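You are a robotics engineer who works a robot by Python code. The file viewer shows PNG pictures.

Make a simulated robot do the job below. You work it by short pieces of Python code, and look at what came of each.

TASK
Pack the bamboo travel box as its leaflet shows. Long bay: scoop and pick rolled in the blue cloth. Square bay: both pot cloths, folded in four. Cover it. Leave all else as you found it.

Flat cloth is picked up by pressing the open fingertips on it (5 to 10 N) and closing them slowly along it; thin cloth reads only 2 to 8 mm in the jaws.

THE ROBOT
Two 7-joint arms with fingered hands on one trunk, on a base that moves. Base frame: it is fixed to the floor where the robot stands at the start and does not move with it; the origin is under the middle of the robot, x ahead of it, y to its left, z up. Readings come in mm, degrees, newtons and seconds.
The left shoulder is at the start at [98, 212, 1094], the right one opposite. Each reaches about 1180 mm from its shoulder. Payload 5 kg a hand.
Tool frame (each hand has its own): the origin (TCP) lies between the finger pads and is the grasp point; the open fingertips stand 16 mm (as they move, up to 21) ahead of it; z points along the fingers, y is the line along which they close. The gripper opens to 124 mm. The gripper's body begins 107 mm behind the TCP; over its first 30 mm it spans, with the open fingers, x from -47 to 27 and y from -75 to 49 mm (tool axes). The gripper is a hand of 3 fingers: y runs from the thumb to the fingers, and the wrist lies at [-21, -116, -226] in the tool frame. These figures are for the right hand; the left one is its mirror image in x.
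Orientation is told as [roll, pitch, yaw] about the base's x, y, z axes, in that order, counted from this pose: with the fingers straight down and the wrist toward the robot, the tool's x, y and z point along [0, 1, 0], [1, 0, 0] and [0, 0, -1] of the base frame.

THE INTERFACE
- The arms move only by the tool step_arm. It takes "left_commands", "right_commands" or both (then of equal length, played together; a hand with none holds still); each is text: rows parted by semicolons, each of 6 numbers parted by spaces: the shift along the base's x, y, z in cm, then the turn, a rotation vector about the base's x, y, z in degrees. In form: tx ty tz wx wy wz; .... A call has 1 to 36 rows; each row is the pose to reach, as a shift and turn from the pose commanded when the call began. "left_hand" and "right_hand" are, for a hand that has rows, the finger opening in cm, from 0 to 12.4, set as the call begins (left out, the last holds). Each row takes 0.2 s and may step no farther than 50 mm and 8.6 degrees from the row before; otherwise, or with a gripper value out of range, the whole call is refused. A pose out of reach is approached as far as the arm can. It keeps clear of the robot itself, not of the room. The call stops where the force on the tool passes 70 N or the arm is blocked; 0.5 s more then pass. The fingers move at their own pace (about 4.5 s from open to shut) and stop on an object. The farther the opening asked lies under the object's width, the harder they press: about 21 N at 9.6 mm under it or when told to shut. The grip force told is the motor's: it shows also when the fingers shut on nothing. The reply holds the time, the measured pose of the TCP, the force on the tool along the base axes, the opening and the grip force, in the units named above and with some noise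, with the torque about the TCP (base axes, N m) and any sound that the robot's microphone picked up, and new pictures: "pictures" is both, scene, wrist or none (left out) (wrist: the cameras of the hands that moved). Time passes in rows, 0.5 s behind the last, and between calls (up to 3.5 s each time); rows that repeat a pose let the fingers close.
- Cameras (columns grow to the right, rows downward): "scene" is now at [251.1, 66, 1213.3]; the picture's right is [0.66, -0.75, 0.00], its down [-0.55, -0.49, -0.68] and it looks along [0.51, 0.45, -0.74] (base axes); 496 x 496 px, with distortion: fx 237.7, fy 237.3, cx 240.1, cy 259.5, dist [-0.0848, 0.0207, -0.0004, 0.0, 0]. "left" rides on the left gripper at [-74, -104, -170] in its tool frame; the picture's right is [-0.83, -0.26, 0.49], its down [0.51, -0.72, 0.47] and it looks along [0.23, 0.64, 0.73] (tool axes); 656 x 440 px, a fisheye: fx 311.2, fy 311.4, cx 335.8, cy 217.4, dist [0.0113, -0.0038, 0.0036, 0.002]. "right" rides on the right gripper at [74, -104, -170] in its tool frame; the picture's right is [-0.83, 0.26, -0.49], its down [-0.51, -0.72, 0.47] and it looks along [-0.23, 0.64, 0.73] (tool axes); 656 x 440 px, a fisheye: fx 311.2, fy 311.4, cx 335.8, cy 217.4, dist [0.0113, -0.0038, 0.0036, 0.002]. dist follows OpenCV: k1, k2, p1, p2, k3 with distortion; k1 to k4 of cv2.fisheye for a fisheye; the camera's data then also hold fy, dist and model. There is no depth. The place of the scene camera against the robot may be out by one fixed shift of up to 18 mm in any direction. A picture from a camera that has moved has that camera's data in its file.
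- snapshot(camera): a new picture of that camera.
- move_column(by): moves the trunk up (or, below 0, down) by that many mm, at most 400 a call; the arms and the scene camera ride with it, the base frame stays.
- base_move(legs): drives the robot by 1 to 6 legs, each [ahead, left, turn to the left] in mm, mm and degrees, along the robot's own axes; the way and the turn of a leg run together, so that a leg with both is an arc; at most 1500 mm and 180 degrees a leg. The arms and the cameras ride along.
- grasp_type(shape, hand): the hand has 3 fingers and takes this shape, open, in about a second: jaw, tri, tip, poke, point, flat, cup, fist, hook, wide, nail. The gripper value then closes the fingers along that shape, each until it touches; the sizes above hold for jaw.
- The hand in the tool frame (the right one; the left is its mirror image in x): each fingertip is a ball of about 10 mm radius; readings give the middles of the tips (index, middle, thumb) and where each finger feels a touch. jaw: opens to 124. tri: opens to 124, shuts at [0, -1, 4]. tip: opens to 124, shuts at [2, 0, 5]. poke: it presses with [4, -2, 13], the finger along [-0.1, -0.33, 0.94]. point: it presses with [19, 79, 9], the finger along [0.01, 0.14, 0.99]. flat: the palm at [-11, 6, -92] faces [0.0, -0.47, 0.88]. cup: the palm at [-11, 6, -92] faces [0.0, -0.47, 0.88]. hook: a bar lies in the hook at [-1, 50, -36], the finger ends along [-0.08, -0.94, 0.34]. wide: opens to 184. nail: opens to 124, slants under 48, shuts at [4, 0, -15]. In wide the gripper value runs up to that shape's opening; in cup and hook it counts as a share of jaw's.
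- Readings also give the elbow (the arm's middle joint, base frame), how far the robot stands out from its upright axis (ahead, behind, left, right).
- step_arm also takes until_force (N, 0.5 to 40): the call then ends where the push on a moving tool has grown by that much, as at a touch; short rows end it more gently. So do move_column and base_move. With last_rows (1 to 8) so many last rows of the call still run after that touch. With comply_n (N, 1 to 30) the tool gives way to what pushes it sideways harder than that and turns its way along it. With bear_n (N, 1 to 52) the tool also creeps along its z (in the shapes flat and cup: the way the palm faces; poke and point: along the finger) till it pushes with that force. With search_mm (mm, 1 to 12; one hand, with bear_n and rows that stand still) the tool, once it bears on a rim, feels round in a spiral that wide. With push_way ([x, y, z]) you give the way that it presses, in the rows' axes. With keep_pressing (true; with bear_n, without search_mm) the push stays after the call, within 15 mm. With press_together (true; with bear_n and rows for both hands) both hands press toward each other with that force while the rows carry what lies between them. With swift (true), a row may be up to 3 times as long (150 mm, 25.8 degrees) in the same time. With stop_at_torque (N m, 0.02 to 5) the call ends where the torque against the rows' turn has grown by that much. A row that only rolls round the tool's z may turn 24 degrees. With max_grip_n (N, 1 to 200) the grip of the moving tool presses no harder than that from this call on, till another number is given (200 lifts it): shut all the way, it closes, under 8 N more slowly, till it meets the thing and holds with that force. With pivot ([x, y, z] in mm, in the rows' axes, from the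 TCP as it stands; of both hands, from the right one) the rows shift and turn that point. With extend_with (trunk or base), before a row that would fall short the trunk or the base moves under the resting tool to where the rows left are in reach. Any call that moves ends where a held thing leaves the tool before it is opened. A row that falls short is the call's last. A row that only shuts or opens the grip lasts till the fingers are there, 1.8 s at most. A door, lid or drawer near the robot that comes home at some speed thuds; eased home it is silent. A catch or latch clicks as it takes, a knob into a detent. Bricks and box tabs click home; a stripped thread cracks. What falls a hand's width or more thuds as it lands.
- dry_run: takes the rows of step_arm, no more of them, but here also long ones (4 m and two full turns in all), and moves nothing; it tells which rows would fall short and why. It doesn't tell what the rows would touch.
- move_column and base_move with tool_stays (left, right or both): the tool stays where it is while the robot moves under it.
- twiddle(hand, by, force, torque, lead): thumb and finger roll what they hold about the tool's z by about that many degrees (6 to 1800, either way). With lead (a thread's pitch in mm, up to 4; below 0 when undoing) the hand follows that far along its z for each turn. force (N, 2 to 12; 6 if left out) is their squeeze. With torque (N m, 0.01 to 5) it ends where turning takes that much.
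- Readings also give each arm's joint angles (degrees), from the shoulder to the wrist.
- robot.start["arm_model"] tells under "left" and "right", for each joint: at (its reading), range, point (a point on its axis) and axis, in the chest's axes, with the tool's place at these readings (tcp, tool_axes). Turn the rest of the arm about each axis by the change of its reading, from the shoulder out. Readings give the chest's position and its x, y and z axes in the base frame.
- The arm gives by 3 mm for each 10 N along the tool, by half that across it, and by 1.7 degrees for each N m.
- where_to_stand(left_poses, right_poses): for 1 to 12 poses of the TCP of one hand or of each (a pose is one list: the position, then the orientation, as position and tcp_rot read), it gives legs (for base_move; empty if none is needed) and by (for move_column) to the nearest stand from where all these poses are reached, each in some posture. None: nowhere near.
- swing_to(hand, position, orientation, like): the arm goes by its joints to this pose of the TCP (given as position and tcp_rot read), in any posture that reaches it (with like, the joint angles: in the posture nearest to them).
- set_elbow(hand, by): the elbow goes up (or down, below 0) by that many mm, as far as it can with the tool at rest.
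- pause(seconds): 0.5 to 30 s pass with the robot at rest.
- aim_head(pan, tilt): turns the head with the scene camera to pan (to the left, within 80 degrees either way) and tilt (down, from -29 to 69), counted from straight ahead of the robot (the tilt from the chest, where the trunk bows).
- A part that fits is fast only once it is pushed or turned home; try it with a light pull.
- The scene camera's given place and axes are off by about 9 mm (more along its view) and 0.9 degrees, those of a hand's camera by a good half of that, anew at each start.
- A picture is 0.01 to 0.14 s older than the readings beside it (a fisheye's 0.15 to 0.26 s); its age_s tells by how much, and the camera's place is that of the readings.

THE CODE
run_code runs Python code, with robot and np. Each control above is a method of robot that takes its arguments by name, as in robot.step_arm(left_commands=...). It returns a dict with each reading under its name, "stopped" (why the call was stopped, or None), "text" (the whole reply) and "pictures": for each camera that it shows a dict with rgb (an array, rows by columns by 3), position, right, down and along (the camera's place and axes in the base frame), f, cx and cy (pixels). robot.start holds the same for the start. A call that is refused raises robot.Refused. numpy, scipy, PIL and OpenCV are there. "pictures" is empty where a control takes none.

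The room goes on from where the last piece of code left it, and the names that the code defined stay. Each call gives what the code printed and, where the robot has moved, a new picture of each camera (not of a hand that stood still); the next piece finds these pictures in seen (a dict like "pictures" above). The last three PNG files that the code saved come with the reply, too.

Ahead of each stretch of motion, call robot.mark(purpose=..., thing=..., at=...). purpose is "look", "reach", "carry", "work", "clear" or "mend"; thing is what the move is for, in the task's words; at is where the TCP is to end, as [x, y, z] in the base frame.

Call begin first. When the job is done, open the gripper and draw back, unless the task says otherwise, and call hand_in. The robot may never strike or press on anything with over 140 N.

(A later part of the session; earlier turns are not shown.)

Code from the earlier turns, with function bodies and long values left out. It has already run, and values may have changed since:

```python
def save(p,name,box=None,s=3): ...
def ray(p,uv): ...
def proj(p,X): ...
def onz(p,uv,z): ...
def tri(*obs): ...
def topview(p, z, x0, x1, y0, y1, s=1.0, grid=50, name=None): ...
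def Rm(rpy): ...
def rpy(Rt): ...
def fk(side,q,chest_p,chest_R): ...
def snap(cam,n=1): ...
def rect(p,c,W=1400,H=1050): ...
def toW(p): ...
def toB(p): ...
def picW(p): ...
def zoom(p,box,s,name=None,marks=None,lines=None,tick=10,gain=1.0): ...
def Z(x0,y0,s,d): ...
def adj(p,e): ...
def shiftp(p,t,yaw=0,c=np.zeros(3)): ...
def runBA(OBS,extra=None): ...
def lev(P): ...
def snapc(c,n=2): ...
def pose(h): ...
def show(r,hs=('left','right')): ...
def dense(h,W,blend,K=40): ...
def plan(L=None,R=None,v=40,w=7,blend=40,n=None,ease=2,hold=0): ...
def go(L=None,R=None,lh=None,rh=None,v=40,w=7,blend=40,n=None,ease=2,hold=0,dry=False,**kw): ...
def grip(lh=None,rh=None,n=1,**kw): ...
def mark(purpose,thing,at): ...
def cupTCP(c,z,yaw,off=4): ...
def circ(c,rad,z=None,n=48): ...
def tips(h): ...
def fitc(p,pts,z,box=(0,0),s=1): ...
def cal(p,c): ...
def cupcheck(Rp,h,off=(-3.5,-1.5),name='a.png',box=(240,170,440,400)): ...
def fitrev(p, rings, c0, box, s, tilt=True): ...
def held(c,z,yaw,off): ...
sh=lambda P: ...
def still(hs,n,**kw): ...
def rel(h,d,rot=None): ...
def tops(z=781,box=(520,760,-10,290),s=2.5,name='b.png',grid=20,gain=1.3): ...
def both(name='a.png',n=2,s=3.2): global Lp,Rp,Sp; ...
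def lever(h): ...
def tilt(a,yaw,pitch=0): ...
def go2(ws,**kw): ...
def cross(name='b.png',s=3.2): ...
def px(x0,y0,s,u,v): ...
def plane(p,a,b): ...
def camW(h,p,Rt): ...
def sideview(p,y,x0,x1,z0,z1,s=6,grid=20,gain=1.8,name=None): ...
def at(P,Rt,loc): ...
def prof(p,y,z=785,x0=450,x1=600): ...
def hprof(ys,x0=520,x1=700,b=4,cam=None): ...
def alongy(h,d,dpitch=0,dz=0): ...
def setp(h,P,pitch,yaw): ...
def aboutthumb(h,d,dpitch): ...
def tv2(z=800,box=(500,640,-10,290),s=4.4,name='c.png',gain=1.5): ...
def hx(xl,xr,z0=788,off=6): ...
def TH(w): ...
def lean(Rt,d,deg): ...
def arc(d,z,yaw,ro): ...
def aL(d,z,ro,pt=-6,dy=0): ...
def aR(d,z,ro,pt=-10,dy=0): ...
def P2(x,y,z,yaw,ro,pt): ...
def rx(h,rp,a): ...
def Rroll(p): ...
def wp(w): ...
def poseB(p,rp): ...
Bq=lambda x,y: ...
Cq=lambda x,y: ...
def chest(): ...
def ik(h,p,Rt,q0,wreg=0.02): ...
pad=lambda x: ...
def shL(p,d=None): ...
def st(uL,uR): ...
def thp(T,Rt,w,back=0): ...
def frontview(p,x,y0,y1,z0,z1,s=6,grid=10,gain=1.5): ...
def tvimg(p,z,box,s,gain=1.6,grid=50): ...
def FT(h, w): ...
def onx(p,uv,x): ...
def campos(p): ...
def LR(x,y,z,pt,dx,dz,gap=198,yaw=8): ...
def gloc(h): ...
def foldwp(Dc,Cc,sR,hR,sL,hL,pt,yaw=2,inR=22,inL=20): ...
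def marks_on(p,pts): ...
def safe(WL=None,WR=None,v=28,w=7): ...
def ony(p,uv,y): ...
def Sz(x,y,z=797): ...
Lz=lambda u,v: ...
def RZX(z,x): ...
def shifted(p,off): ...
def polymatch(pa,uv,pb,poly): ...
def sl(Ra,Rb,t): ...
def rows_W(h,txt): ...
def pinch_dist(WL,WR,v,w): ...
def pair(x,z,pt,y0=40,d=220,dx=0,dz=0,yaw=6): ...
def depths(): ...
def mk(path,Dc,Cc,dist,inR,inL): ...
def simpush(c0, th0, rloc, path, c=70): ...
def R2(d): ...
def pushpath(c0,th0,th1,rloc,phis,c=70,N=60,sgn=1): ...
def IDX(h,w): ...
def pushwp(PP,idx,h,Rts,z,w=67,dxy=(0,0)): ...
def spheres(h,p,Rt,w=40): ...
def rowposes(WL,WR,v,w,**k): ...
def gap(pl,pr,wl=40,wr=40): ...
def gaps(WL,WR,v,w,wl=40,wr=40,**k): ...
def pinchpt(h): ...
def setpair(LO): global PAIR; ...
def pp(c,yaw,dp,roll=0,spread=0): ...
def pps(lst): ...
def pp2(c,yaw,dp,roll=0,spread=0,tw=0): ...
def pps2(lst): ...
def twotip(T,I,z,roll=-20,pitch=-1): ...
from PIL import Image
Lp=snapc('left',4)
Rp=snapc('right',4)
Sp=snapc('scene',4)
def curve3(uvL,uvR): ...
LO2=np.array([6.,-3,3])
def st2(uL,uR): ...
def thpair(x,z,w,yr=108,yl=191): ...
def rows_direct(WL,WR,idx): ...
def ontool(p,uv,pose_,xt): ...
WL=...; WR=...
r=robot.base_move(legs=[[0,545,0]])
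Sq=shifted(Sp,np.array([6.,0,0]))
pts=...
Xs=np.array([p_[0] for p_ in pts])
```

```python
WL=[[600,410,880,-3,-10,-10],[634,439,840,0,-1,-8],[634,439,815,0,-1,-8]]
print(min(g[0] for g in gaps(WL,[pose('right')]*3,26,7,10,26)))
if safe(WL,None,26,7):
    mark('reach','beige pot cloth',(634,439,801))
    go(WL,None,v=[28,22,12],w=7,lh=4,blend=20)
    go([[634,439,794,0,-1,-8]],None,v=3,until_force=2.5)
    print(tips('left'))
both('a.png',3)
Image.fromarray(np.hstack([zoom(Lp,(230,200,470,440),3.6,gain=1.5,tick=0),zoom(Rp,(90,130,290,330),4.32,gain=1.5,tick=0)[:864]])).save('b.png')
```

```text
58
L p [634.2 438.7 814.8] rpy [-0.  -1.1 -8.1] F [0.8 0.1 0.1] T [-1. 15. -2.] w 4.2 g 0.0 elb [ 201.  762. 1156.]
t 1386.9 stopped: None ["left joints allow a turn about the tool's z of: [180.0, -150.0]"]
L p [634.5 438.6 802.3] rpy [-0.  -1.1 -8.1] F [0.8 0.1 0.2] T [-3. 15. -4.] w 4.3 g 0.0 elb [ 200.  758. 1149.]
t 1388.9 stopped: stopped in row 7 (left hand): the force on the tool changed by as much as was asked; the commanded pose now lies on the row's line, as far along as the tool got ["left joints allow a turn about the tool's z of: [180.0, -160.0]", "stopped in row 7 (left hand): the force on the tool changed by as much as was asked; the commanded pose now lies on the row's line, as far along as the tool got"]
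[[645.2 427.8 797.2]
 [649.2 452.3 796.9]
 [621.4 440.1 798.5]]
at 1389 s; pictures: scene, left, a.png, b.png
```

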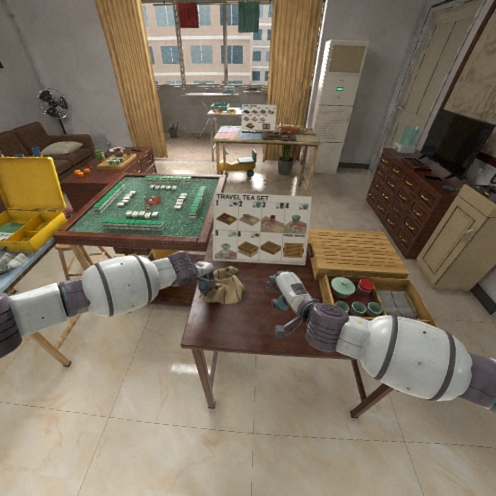

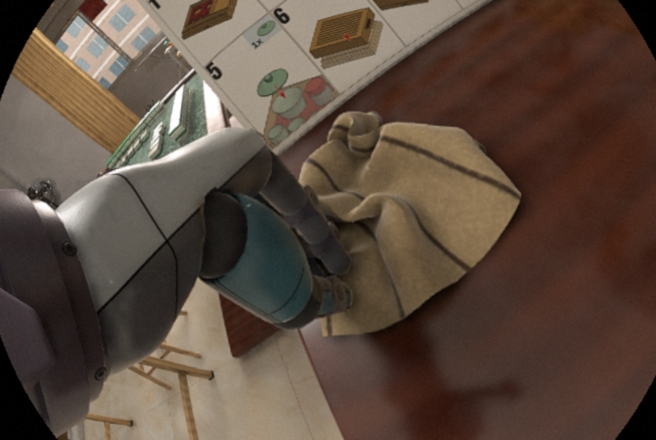

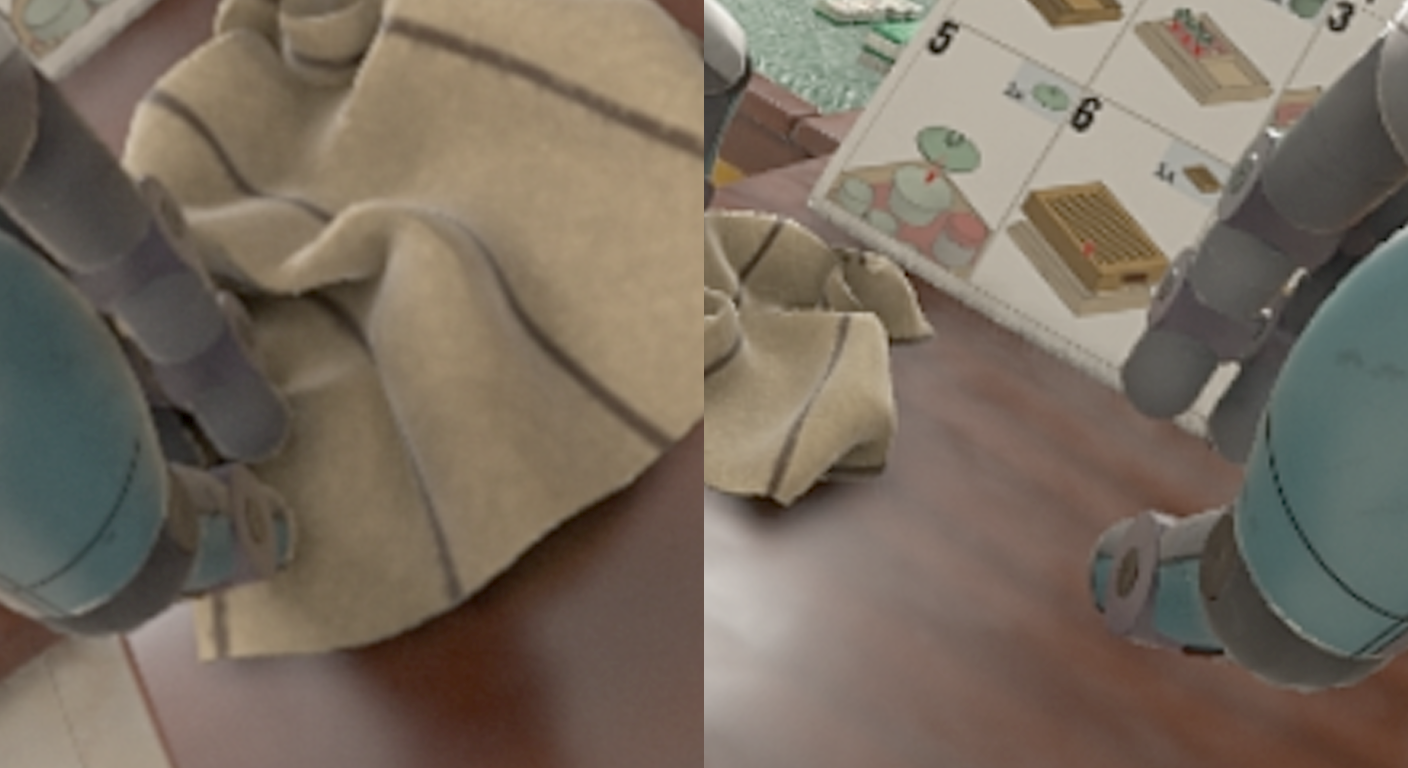

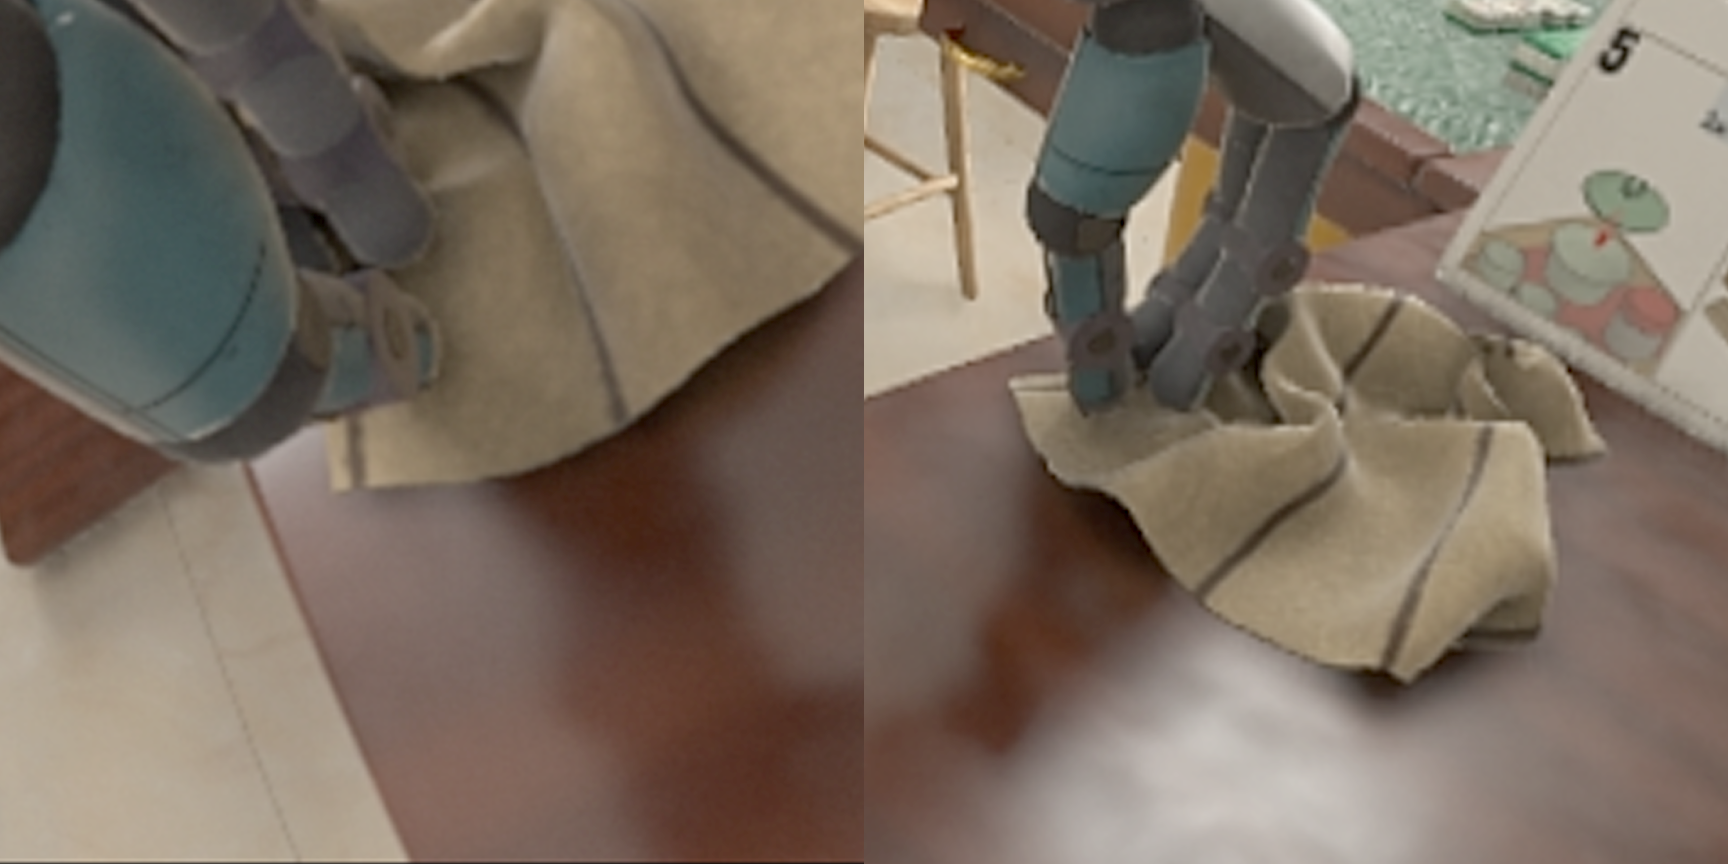

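```python
A0=onz(Lp,(322,336),787); print(A0)
z=pose('left')[0][2]; dx=379-A0[0]
WL=[[632,438,z,0,0,-8],[634.5+dx,392,z,0,0,-8]]
print(gap(wp(WL[-1]),pose('right'),4,26))
if safe(WL,None,12,5):
    mark('work','beige pot cloth',WL[-1])
    still(['left'],2,bear_n=3.5,push_way=[0,0,-1])
    z=pose('left')[0][2]
    go([[634.5+dx,392,z,0,0,-8]],None,v=12,w=5,ease=2,bear_n=3.5,push_way=[0,0,-1])
    print(tips('left'))
both('a.png',3)
Sq=shifted(Sp,np.array([6.,0,0]))
Image.fromarray(np.hstack([tvimg(Lp,787,(350,700,230,500),2.6,gain=1.5,grid=20),tvimg(Rp,782,(350,700,230,500),2.6,gain=1.5,grid=20)])).save('b.png')
```

```text
[605.8 466.4 787. ]
(108, 0, 0)
L p [634.4 438.7 802. ] rpy [ 0.  -1.2 -8.1] F [0.3 0.5 3.8] T [-3. 20. -5.] w 4.3 g 0.1 elb [ 200.  758. 1149.]
t 1389.5 stopped: None ["left joints allow a turn about the tool's z of: [180.0, -160.0]"]
L p [407.5 392.  800.6] rpy [-0.2 -0.1 -7.9] F [ 2.2 -0.2  3.2] T [-0. 13. -3.] w 2.7 g 0.5 elb [  97.  814. 1117.]
t 1394.2 stopped: None ["left joints allow a turn about the tool's z of: [240.0, -70.0]"]
[[414.7 382.7 796.7]
 [419.4 407.4 796.6]
 [395.4 393.8 797.4]]
at 1394 s; pictures: scene, left, a.png, b.png
```

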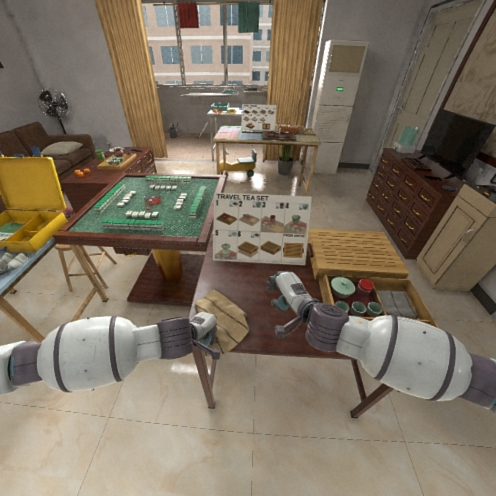

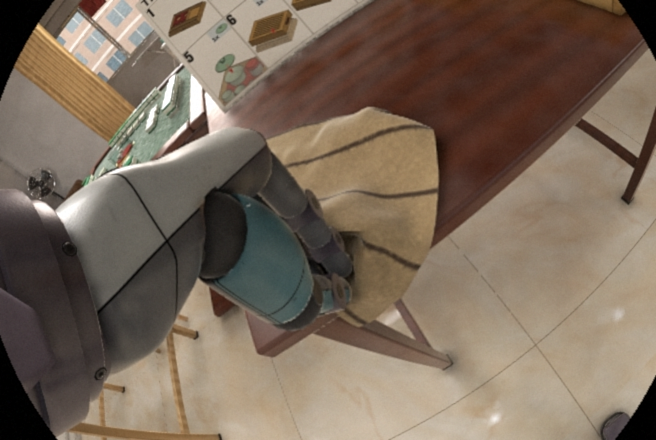

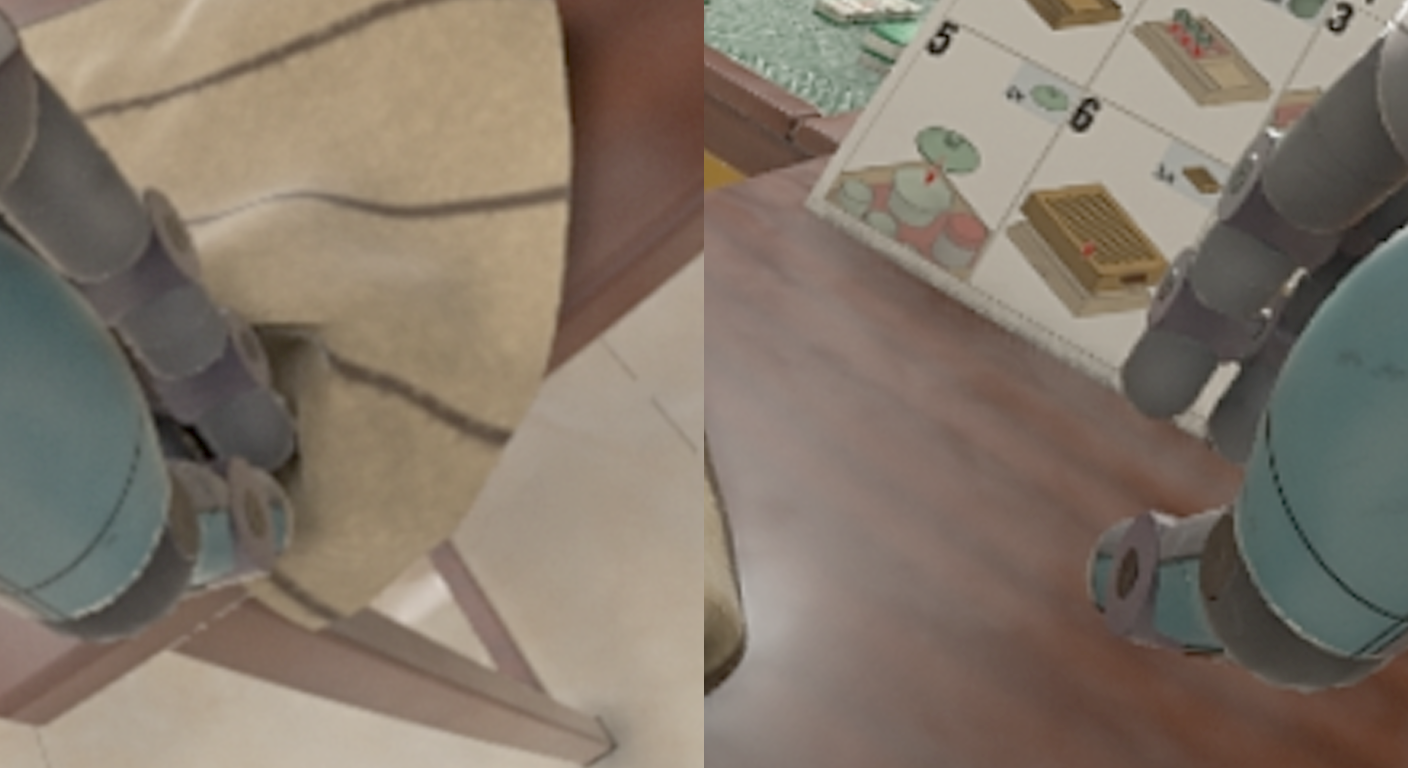

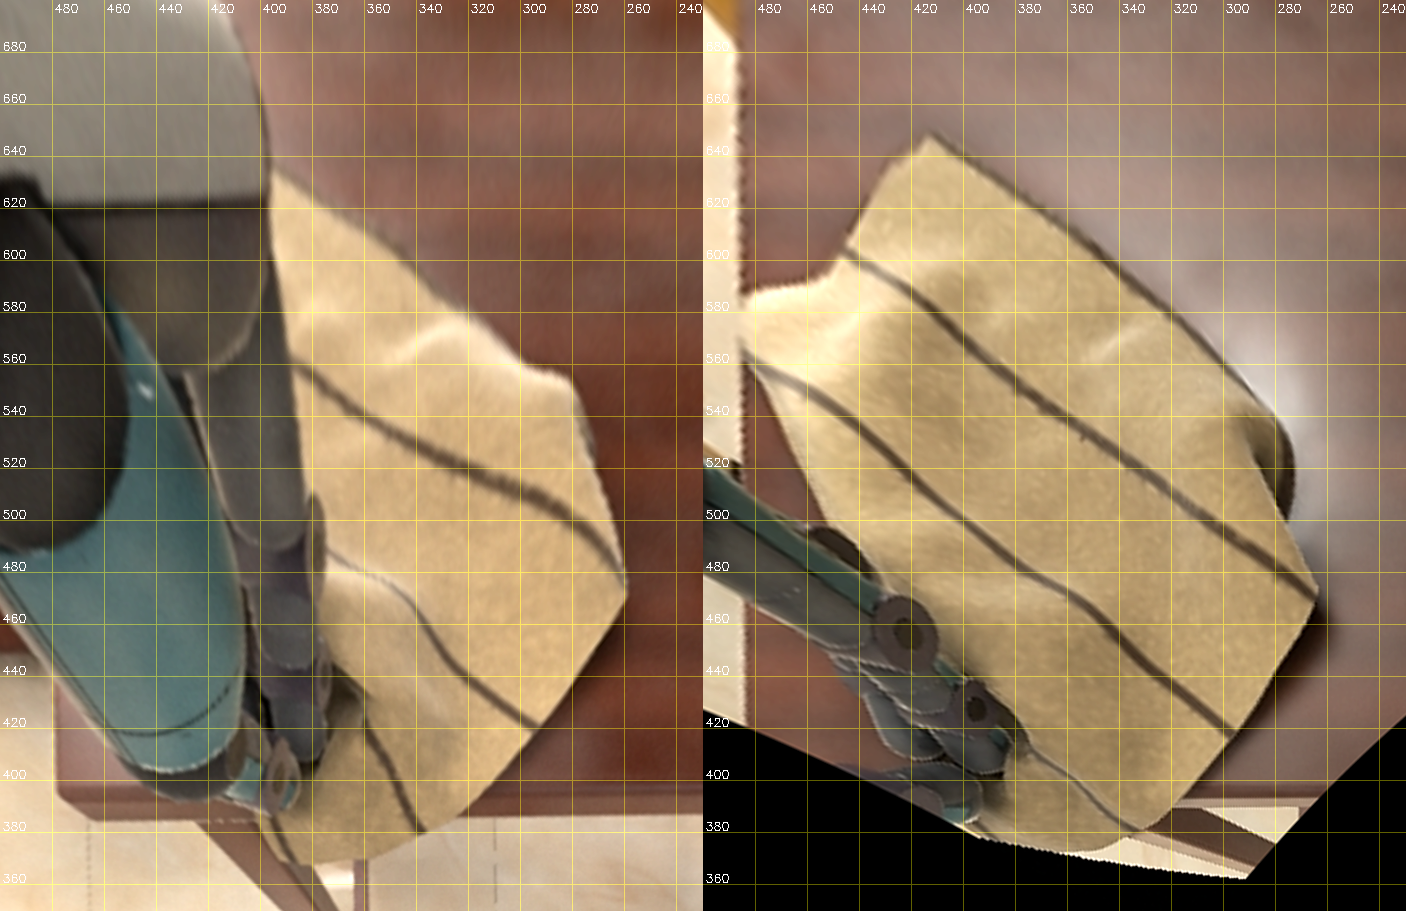

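```python
RL=Rm([0,-74,-8])
TL=np.array([388,383,750.])
WL=[[405,392,830,0,-3,-8],[360,395,850,0,-35,-8],thp(TL+[-55,8,0],RL,46)]
if safe(WL,None,24,7):
    mark('reach','beige pot cloth corner',WL[-1][0])
    go(WL,None,v=[12,24,24],w=7,lh=46,blend=15)
both('a.png',4)
Sq=shifted(Sp,np.array([6.,0,0]))
Image.fromarray(np.hstack([zoom(Lp,(290,200,450,360),5.4,gain=1.7,tick=10),zoom(Rp,(0,280,160,440),5.4,gain=1.7,tick=10)])).save('b.png')
Image.fromarray(tvimg(Sq,782,(340,680,230,520),2.8,gain=1.6,grid=20)).save('s.png')
```

```text
L p [338.2 390.2 781.4] rpy [ -0.6 -73.9  -7.4] F [1.9 0.2 1.4] T [  6.  18. -21.] w 46.5 g 0.0 elb [ -41.  766. 1007.]
t 1397.6 stopped: None ["left joints allow a turn about the tool's z of: [90.0, -80.0]"]
at 1398 s; pictures: scene, left, a.png, b.png, s.png
```

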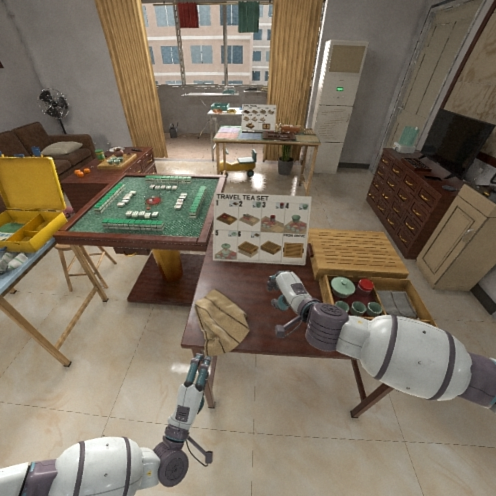

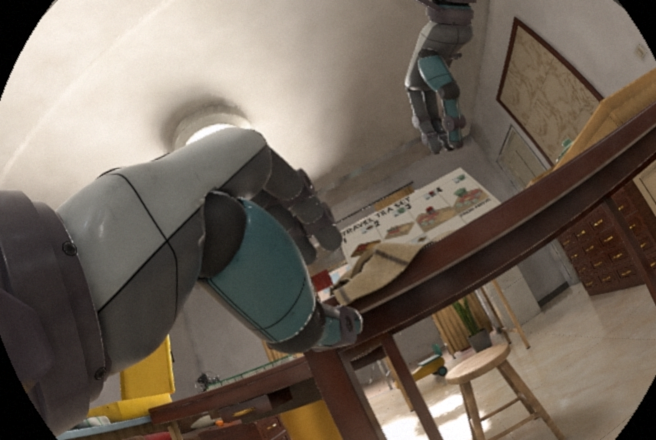

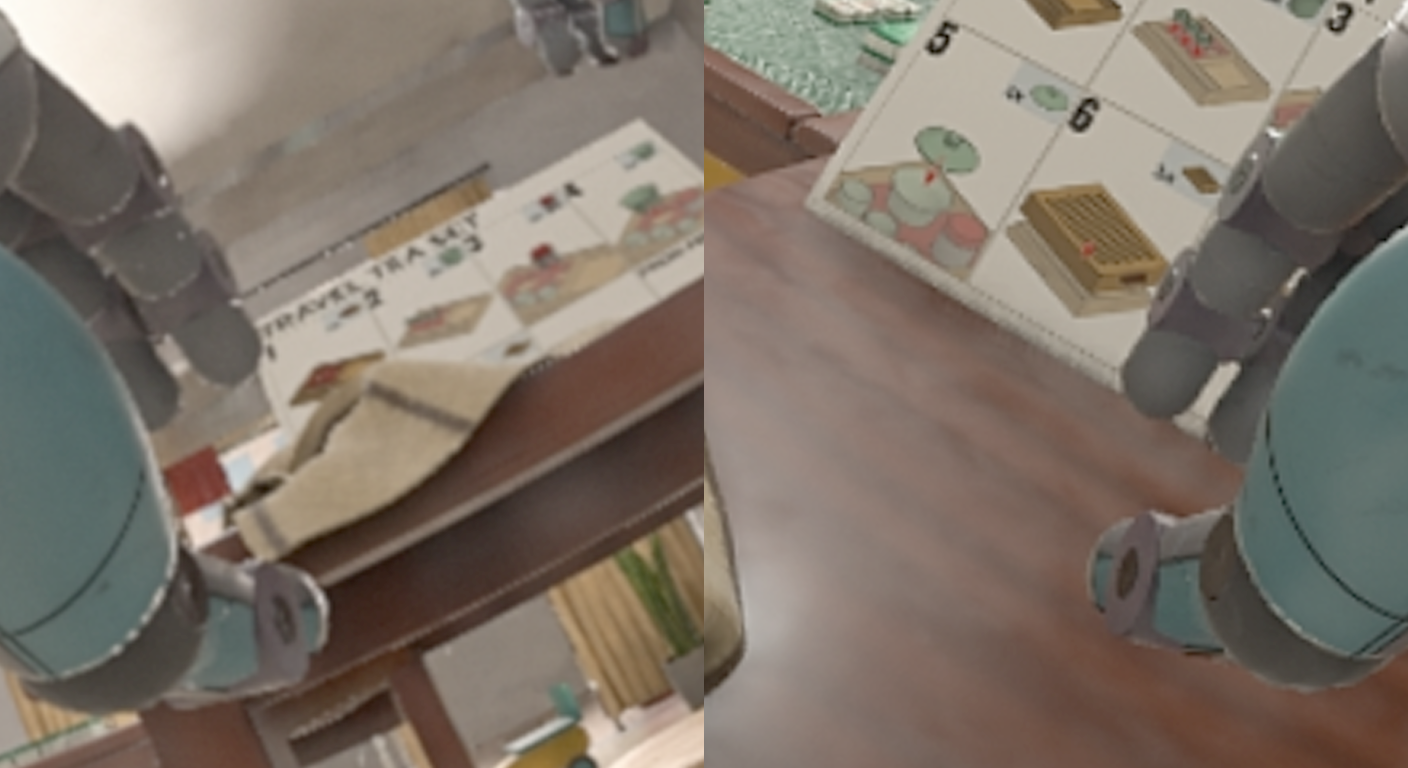

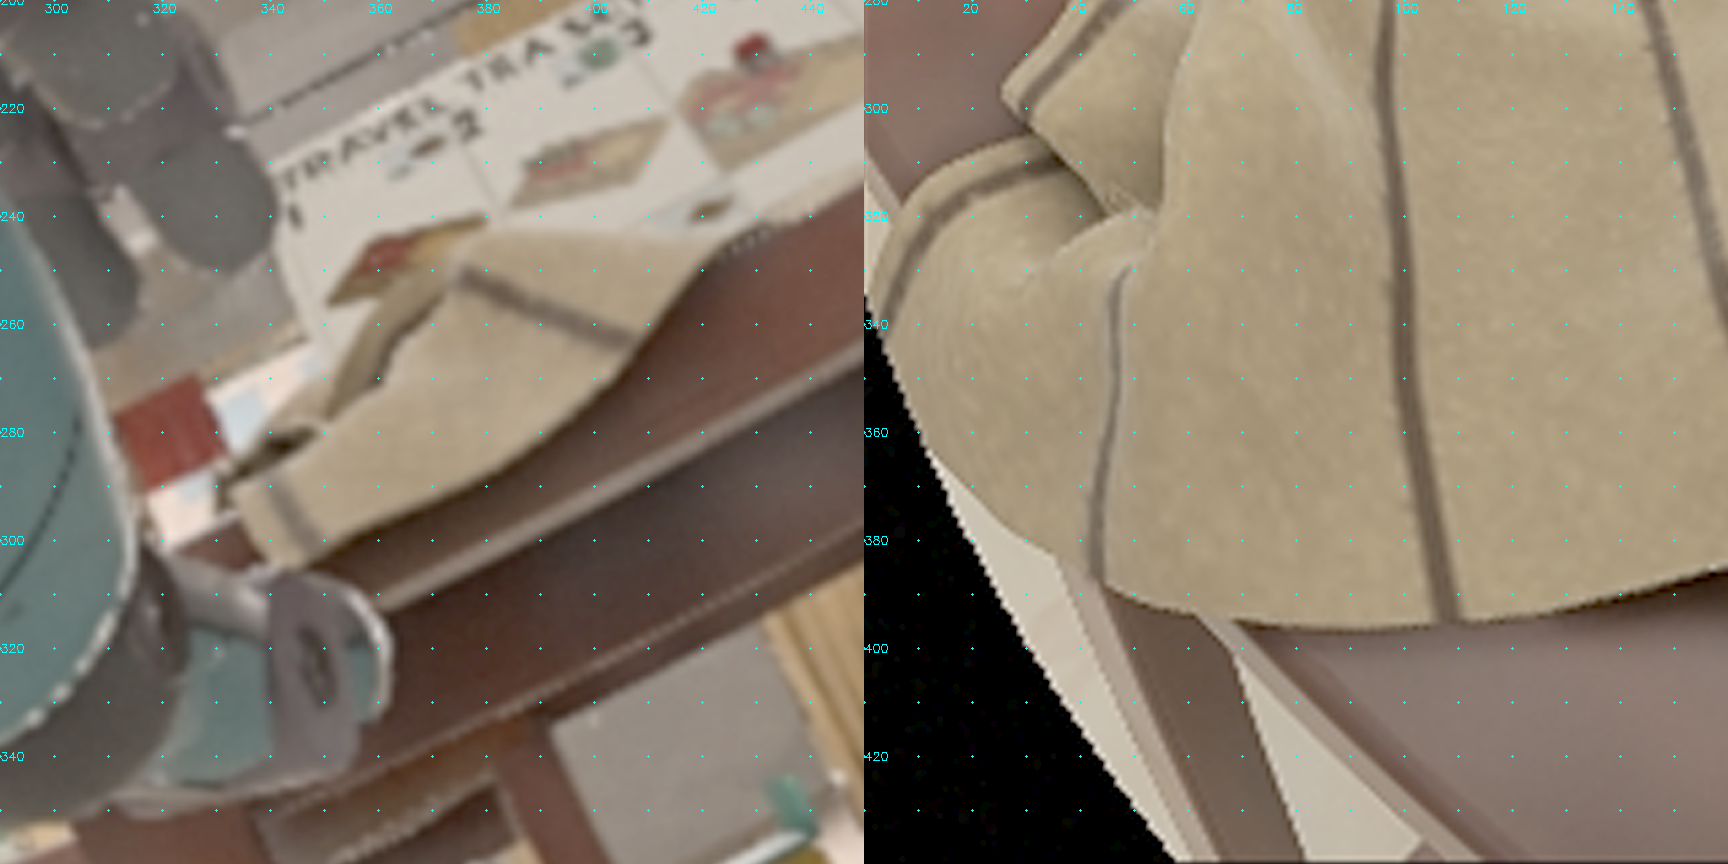

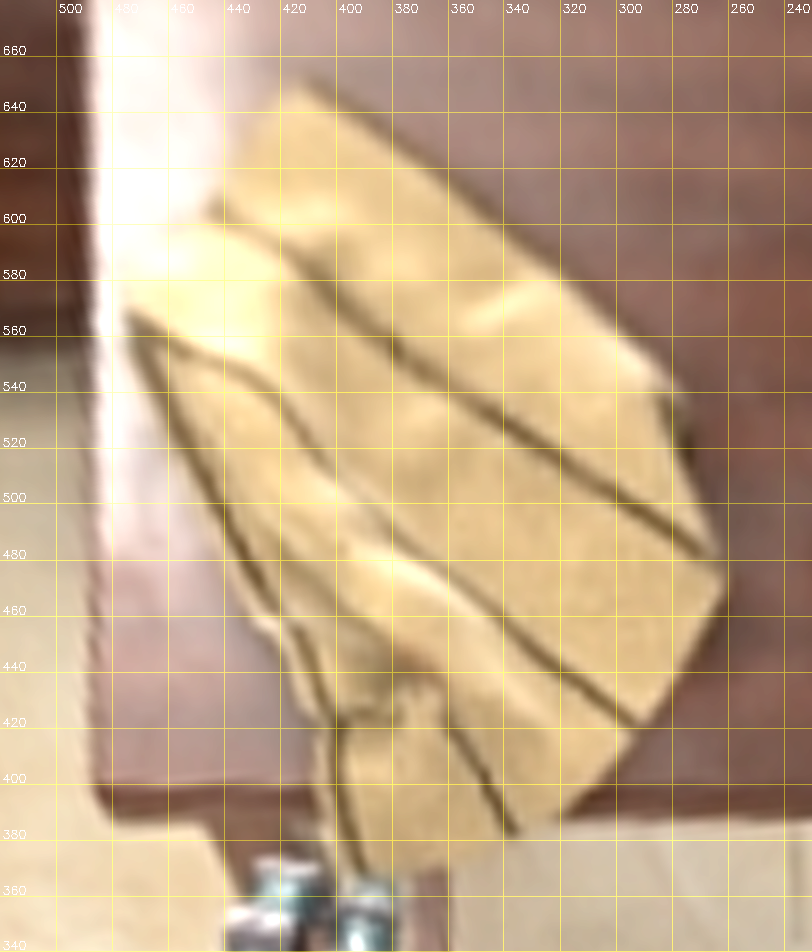

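```python
for y in (388,392,396): print(ony(Lp,(342,305),y))
for x in (372,378,384): print(onx(Lp,(342,305),x), onx(Lp,(407,264),x+10))
print(tri((shifted(Lp,LO2),(407,264)),(Rp,(43,388))))
print(tips('left'))
```

```text
[335.9 388.  759.3]
[353.9 392.  762.3]
[371.8 396.  765.2]
[372.  396.  765.2] [382.  336.7 773.1]
[378.  397.4 766.2] [388.  336.6 774.3]
[384.  398.7 767.2] [394.  336.4 775.4]
(array([383.1, 338.1, 770.7]), array([1.7, 1.7]))
[[351.1 379.4 812.2]
 [353.5 404.1 810.9]
 [332.  391.4 747.8]]
at 1398 s; pictures: none, as the robot has not moved
```

```python
RL=Rm([0,-76,-8])
WL=[thp(np.array([388,384,747.]),RL,46)]
if safe(WL,None,10,5):
    mark('reach','beige pot cloth corner',WL[-1][0])
    go(WL,None,v=11,w=5,ease=1)
    WL=[thp(np.array([388,384,z_]),RL,w_) for z_,w_ in ((763.,40),(776.,29),(781.,17),(781.,2))]
    mark('work','beige pot cloth',WL[-1][0])
    r=robot.step_arm(**rows_direct(WL,None,[0.5,1,1.5,2,2.5,3,3.33,3.67,4,4]),left_hand=0,max_grip_n=16); show(r,['left'])
    print(tips('left'))
both('a.png',3)
Sq=shifted(Sp,np.array([6.,0,0]))
Image.fromarray(tvimg(Sq,782,(340,680,230,520),2.8,gain=1.3,grid=20)).save('s.png')
```

```text
L p [392.9 383.6 781.1] rpy [  1.  -75.7  -8.9] F [1.4 0.3 1.1] T [  4.  14. -22.] w 46.5 g 0.1 elb [-11. 748. 998.]
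t 1399.3 stopped: None ["left joints allow a turn about the tool's z of: [90.0, -70.0]"]
L p [387.7 383.6 793.7] rpy [ -0.5 -76.3  -7.4] F [1.8 0.3 2.1] T [  8.  18. -23.] w 0.0 g 15.7 elb [ -15.  754. 1002.]
t 1401.8 stopped: None ["left joints allow a turn about the tool's z of: [90.0, -90.0]"]
[[391.9 374.4 796.2]
 [395.3 398.3 796.8]
 [388.6 384.2 778.5]]
at 1402 s; pictures: scene, left, a.png, s.png
```

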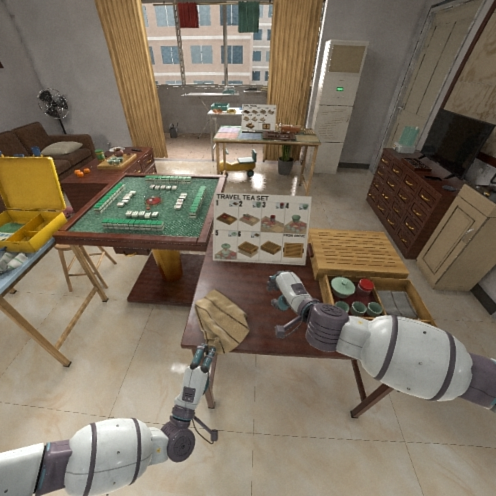

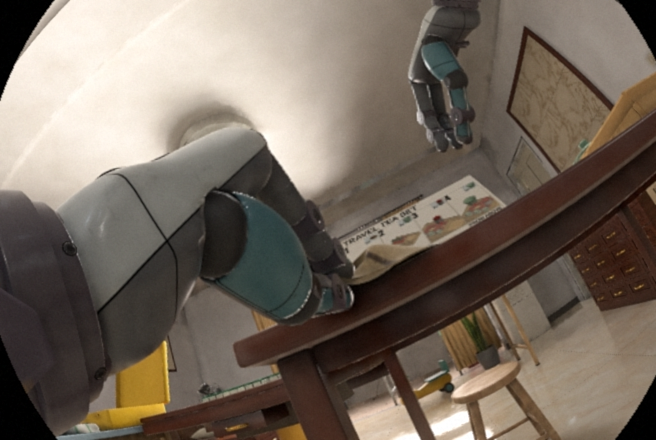

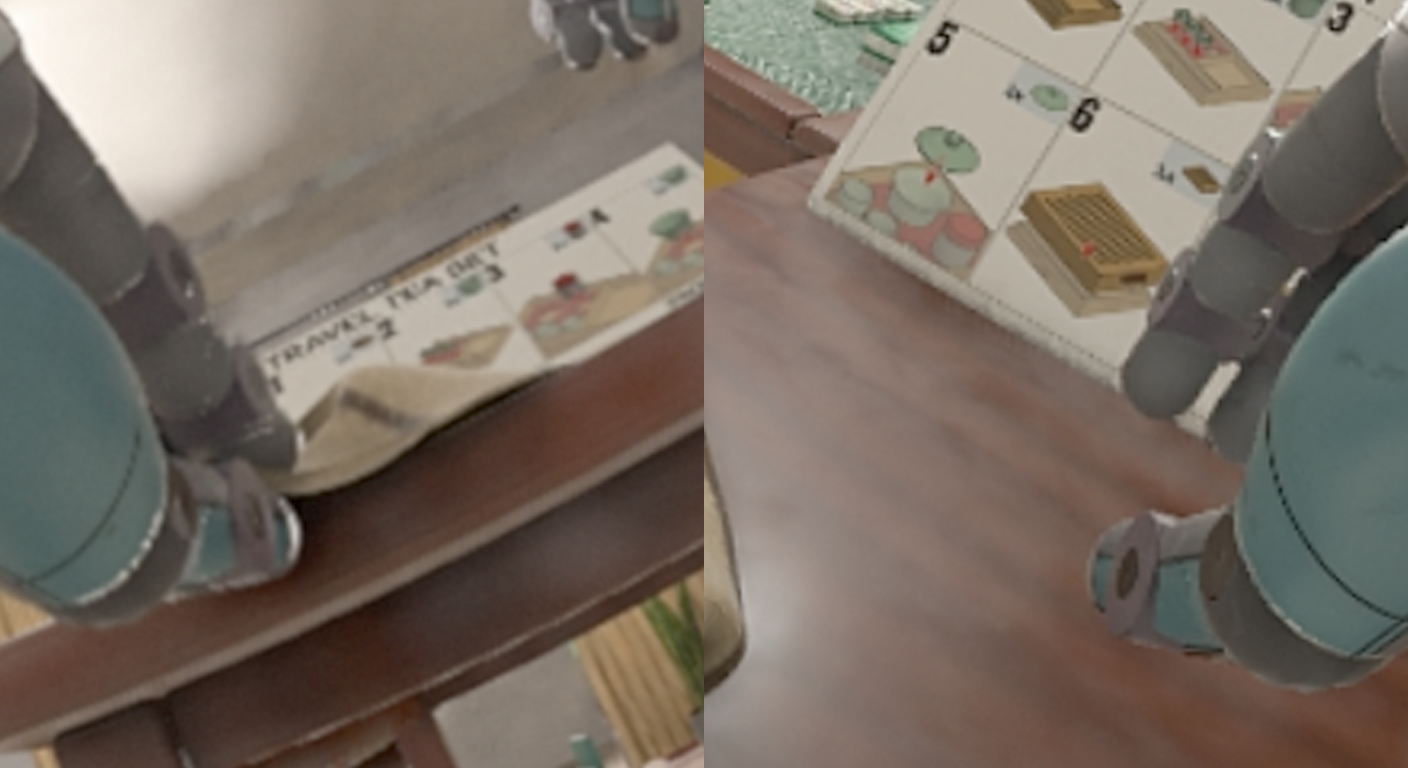

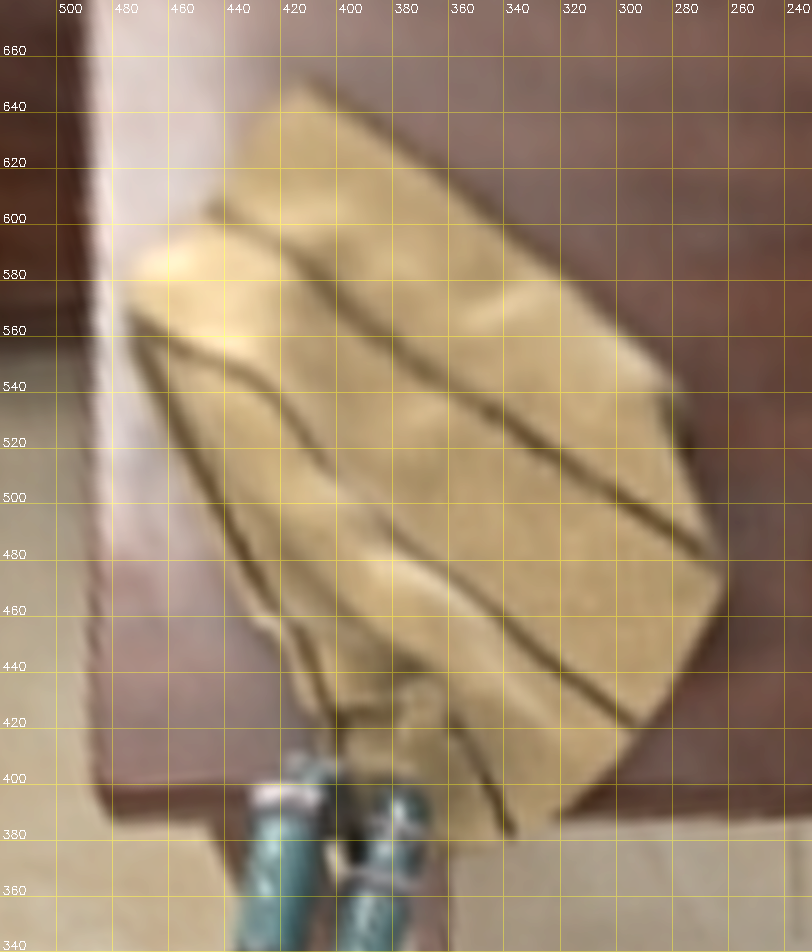

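```python
WL=[[390,384,825,0,-70,-8],[450,385,960,0,-45,-20],[520,375,1090,-5,-26,-45],[525,365,1150,-8,-22,-60]]
WR=[[522,180,930,18,-26,12],[515,160,955,45,-14,11],[508,150,975,66,-4,10],[505,150,985,75,0,10]]
print(min(g[0] for g in gaps(WL,WR,24,6,2,46)))
if safe(WL,WR,24,6):
    mark('work','beige pot cloth',WL[-1])
    go(WL,WR,v=[14,28,26,14],w=6,rh=46,ease=3,blend=30)
    r=robot.pause(seconds=1.5)
both('a.png',1)
Lp=snapc('left',4); Rp=snapc('right',4); Sp=snapc('scene',4)
Image.fromarray(zoom(Sp,(170,210,290,350),7,gain=1.4,tick=10)).save('s.png')
Image.fromarray(np.hstack([zoom(Lp,(280,220,500,440),4,gain=1.4,tick=20),zoom(Rp,(50,80,370,400),2.75,gain=1.4,tick=20)])).save('b.png')
```

```text
190
L p [ 524.   365.1 1149.8] rpy [ -8.1 -21.8 -60. ] F [1.3 0.2 0.2] T [  0.  15. -18.] w 0.0 g 16.0 elb [ 159.  863. 1354.]
R p [505.5 150.1 984.2] rpy [74.9 -0.2  9.8] F [ 2.6  1.8 -1.3] T [20. -0. 35.] w 45.0 g 0.1 elb [ 163. -347. 1266.]
t 1407.0 stopped: None ["left joints allow a turn about the tool's z of: [170.0, -10.0]", "right joints allow a turn about the tool's z of: [40.0, -360.0]"]
at 1412 s; pictures: scene, right, left, a.png, s.png, b.png
```

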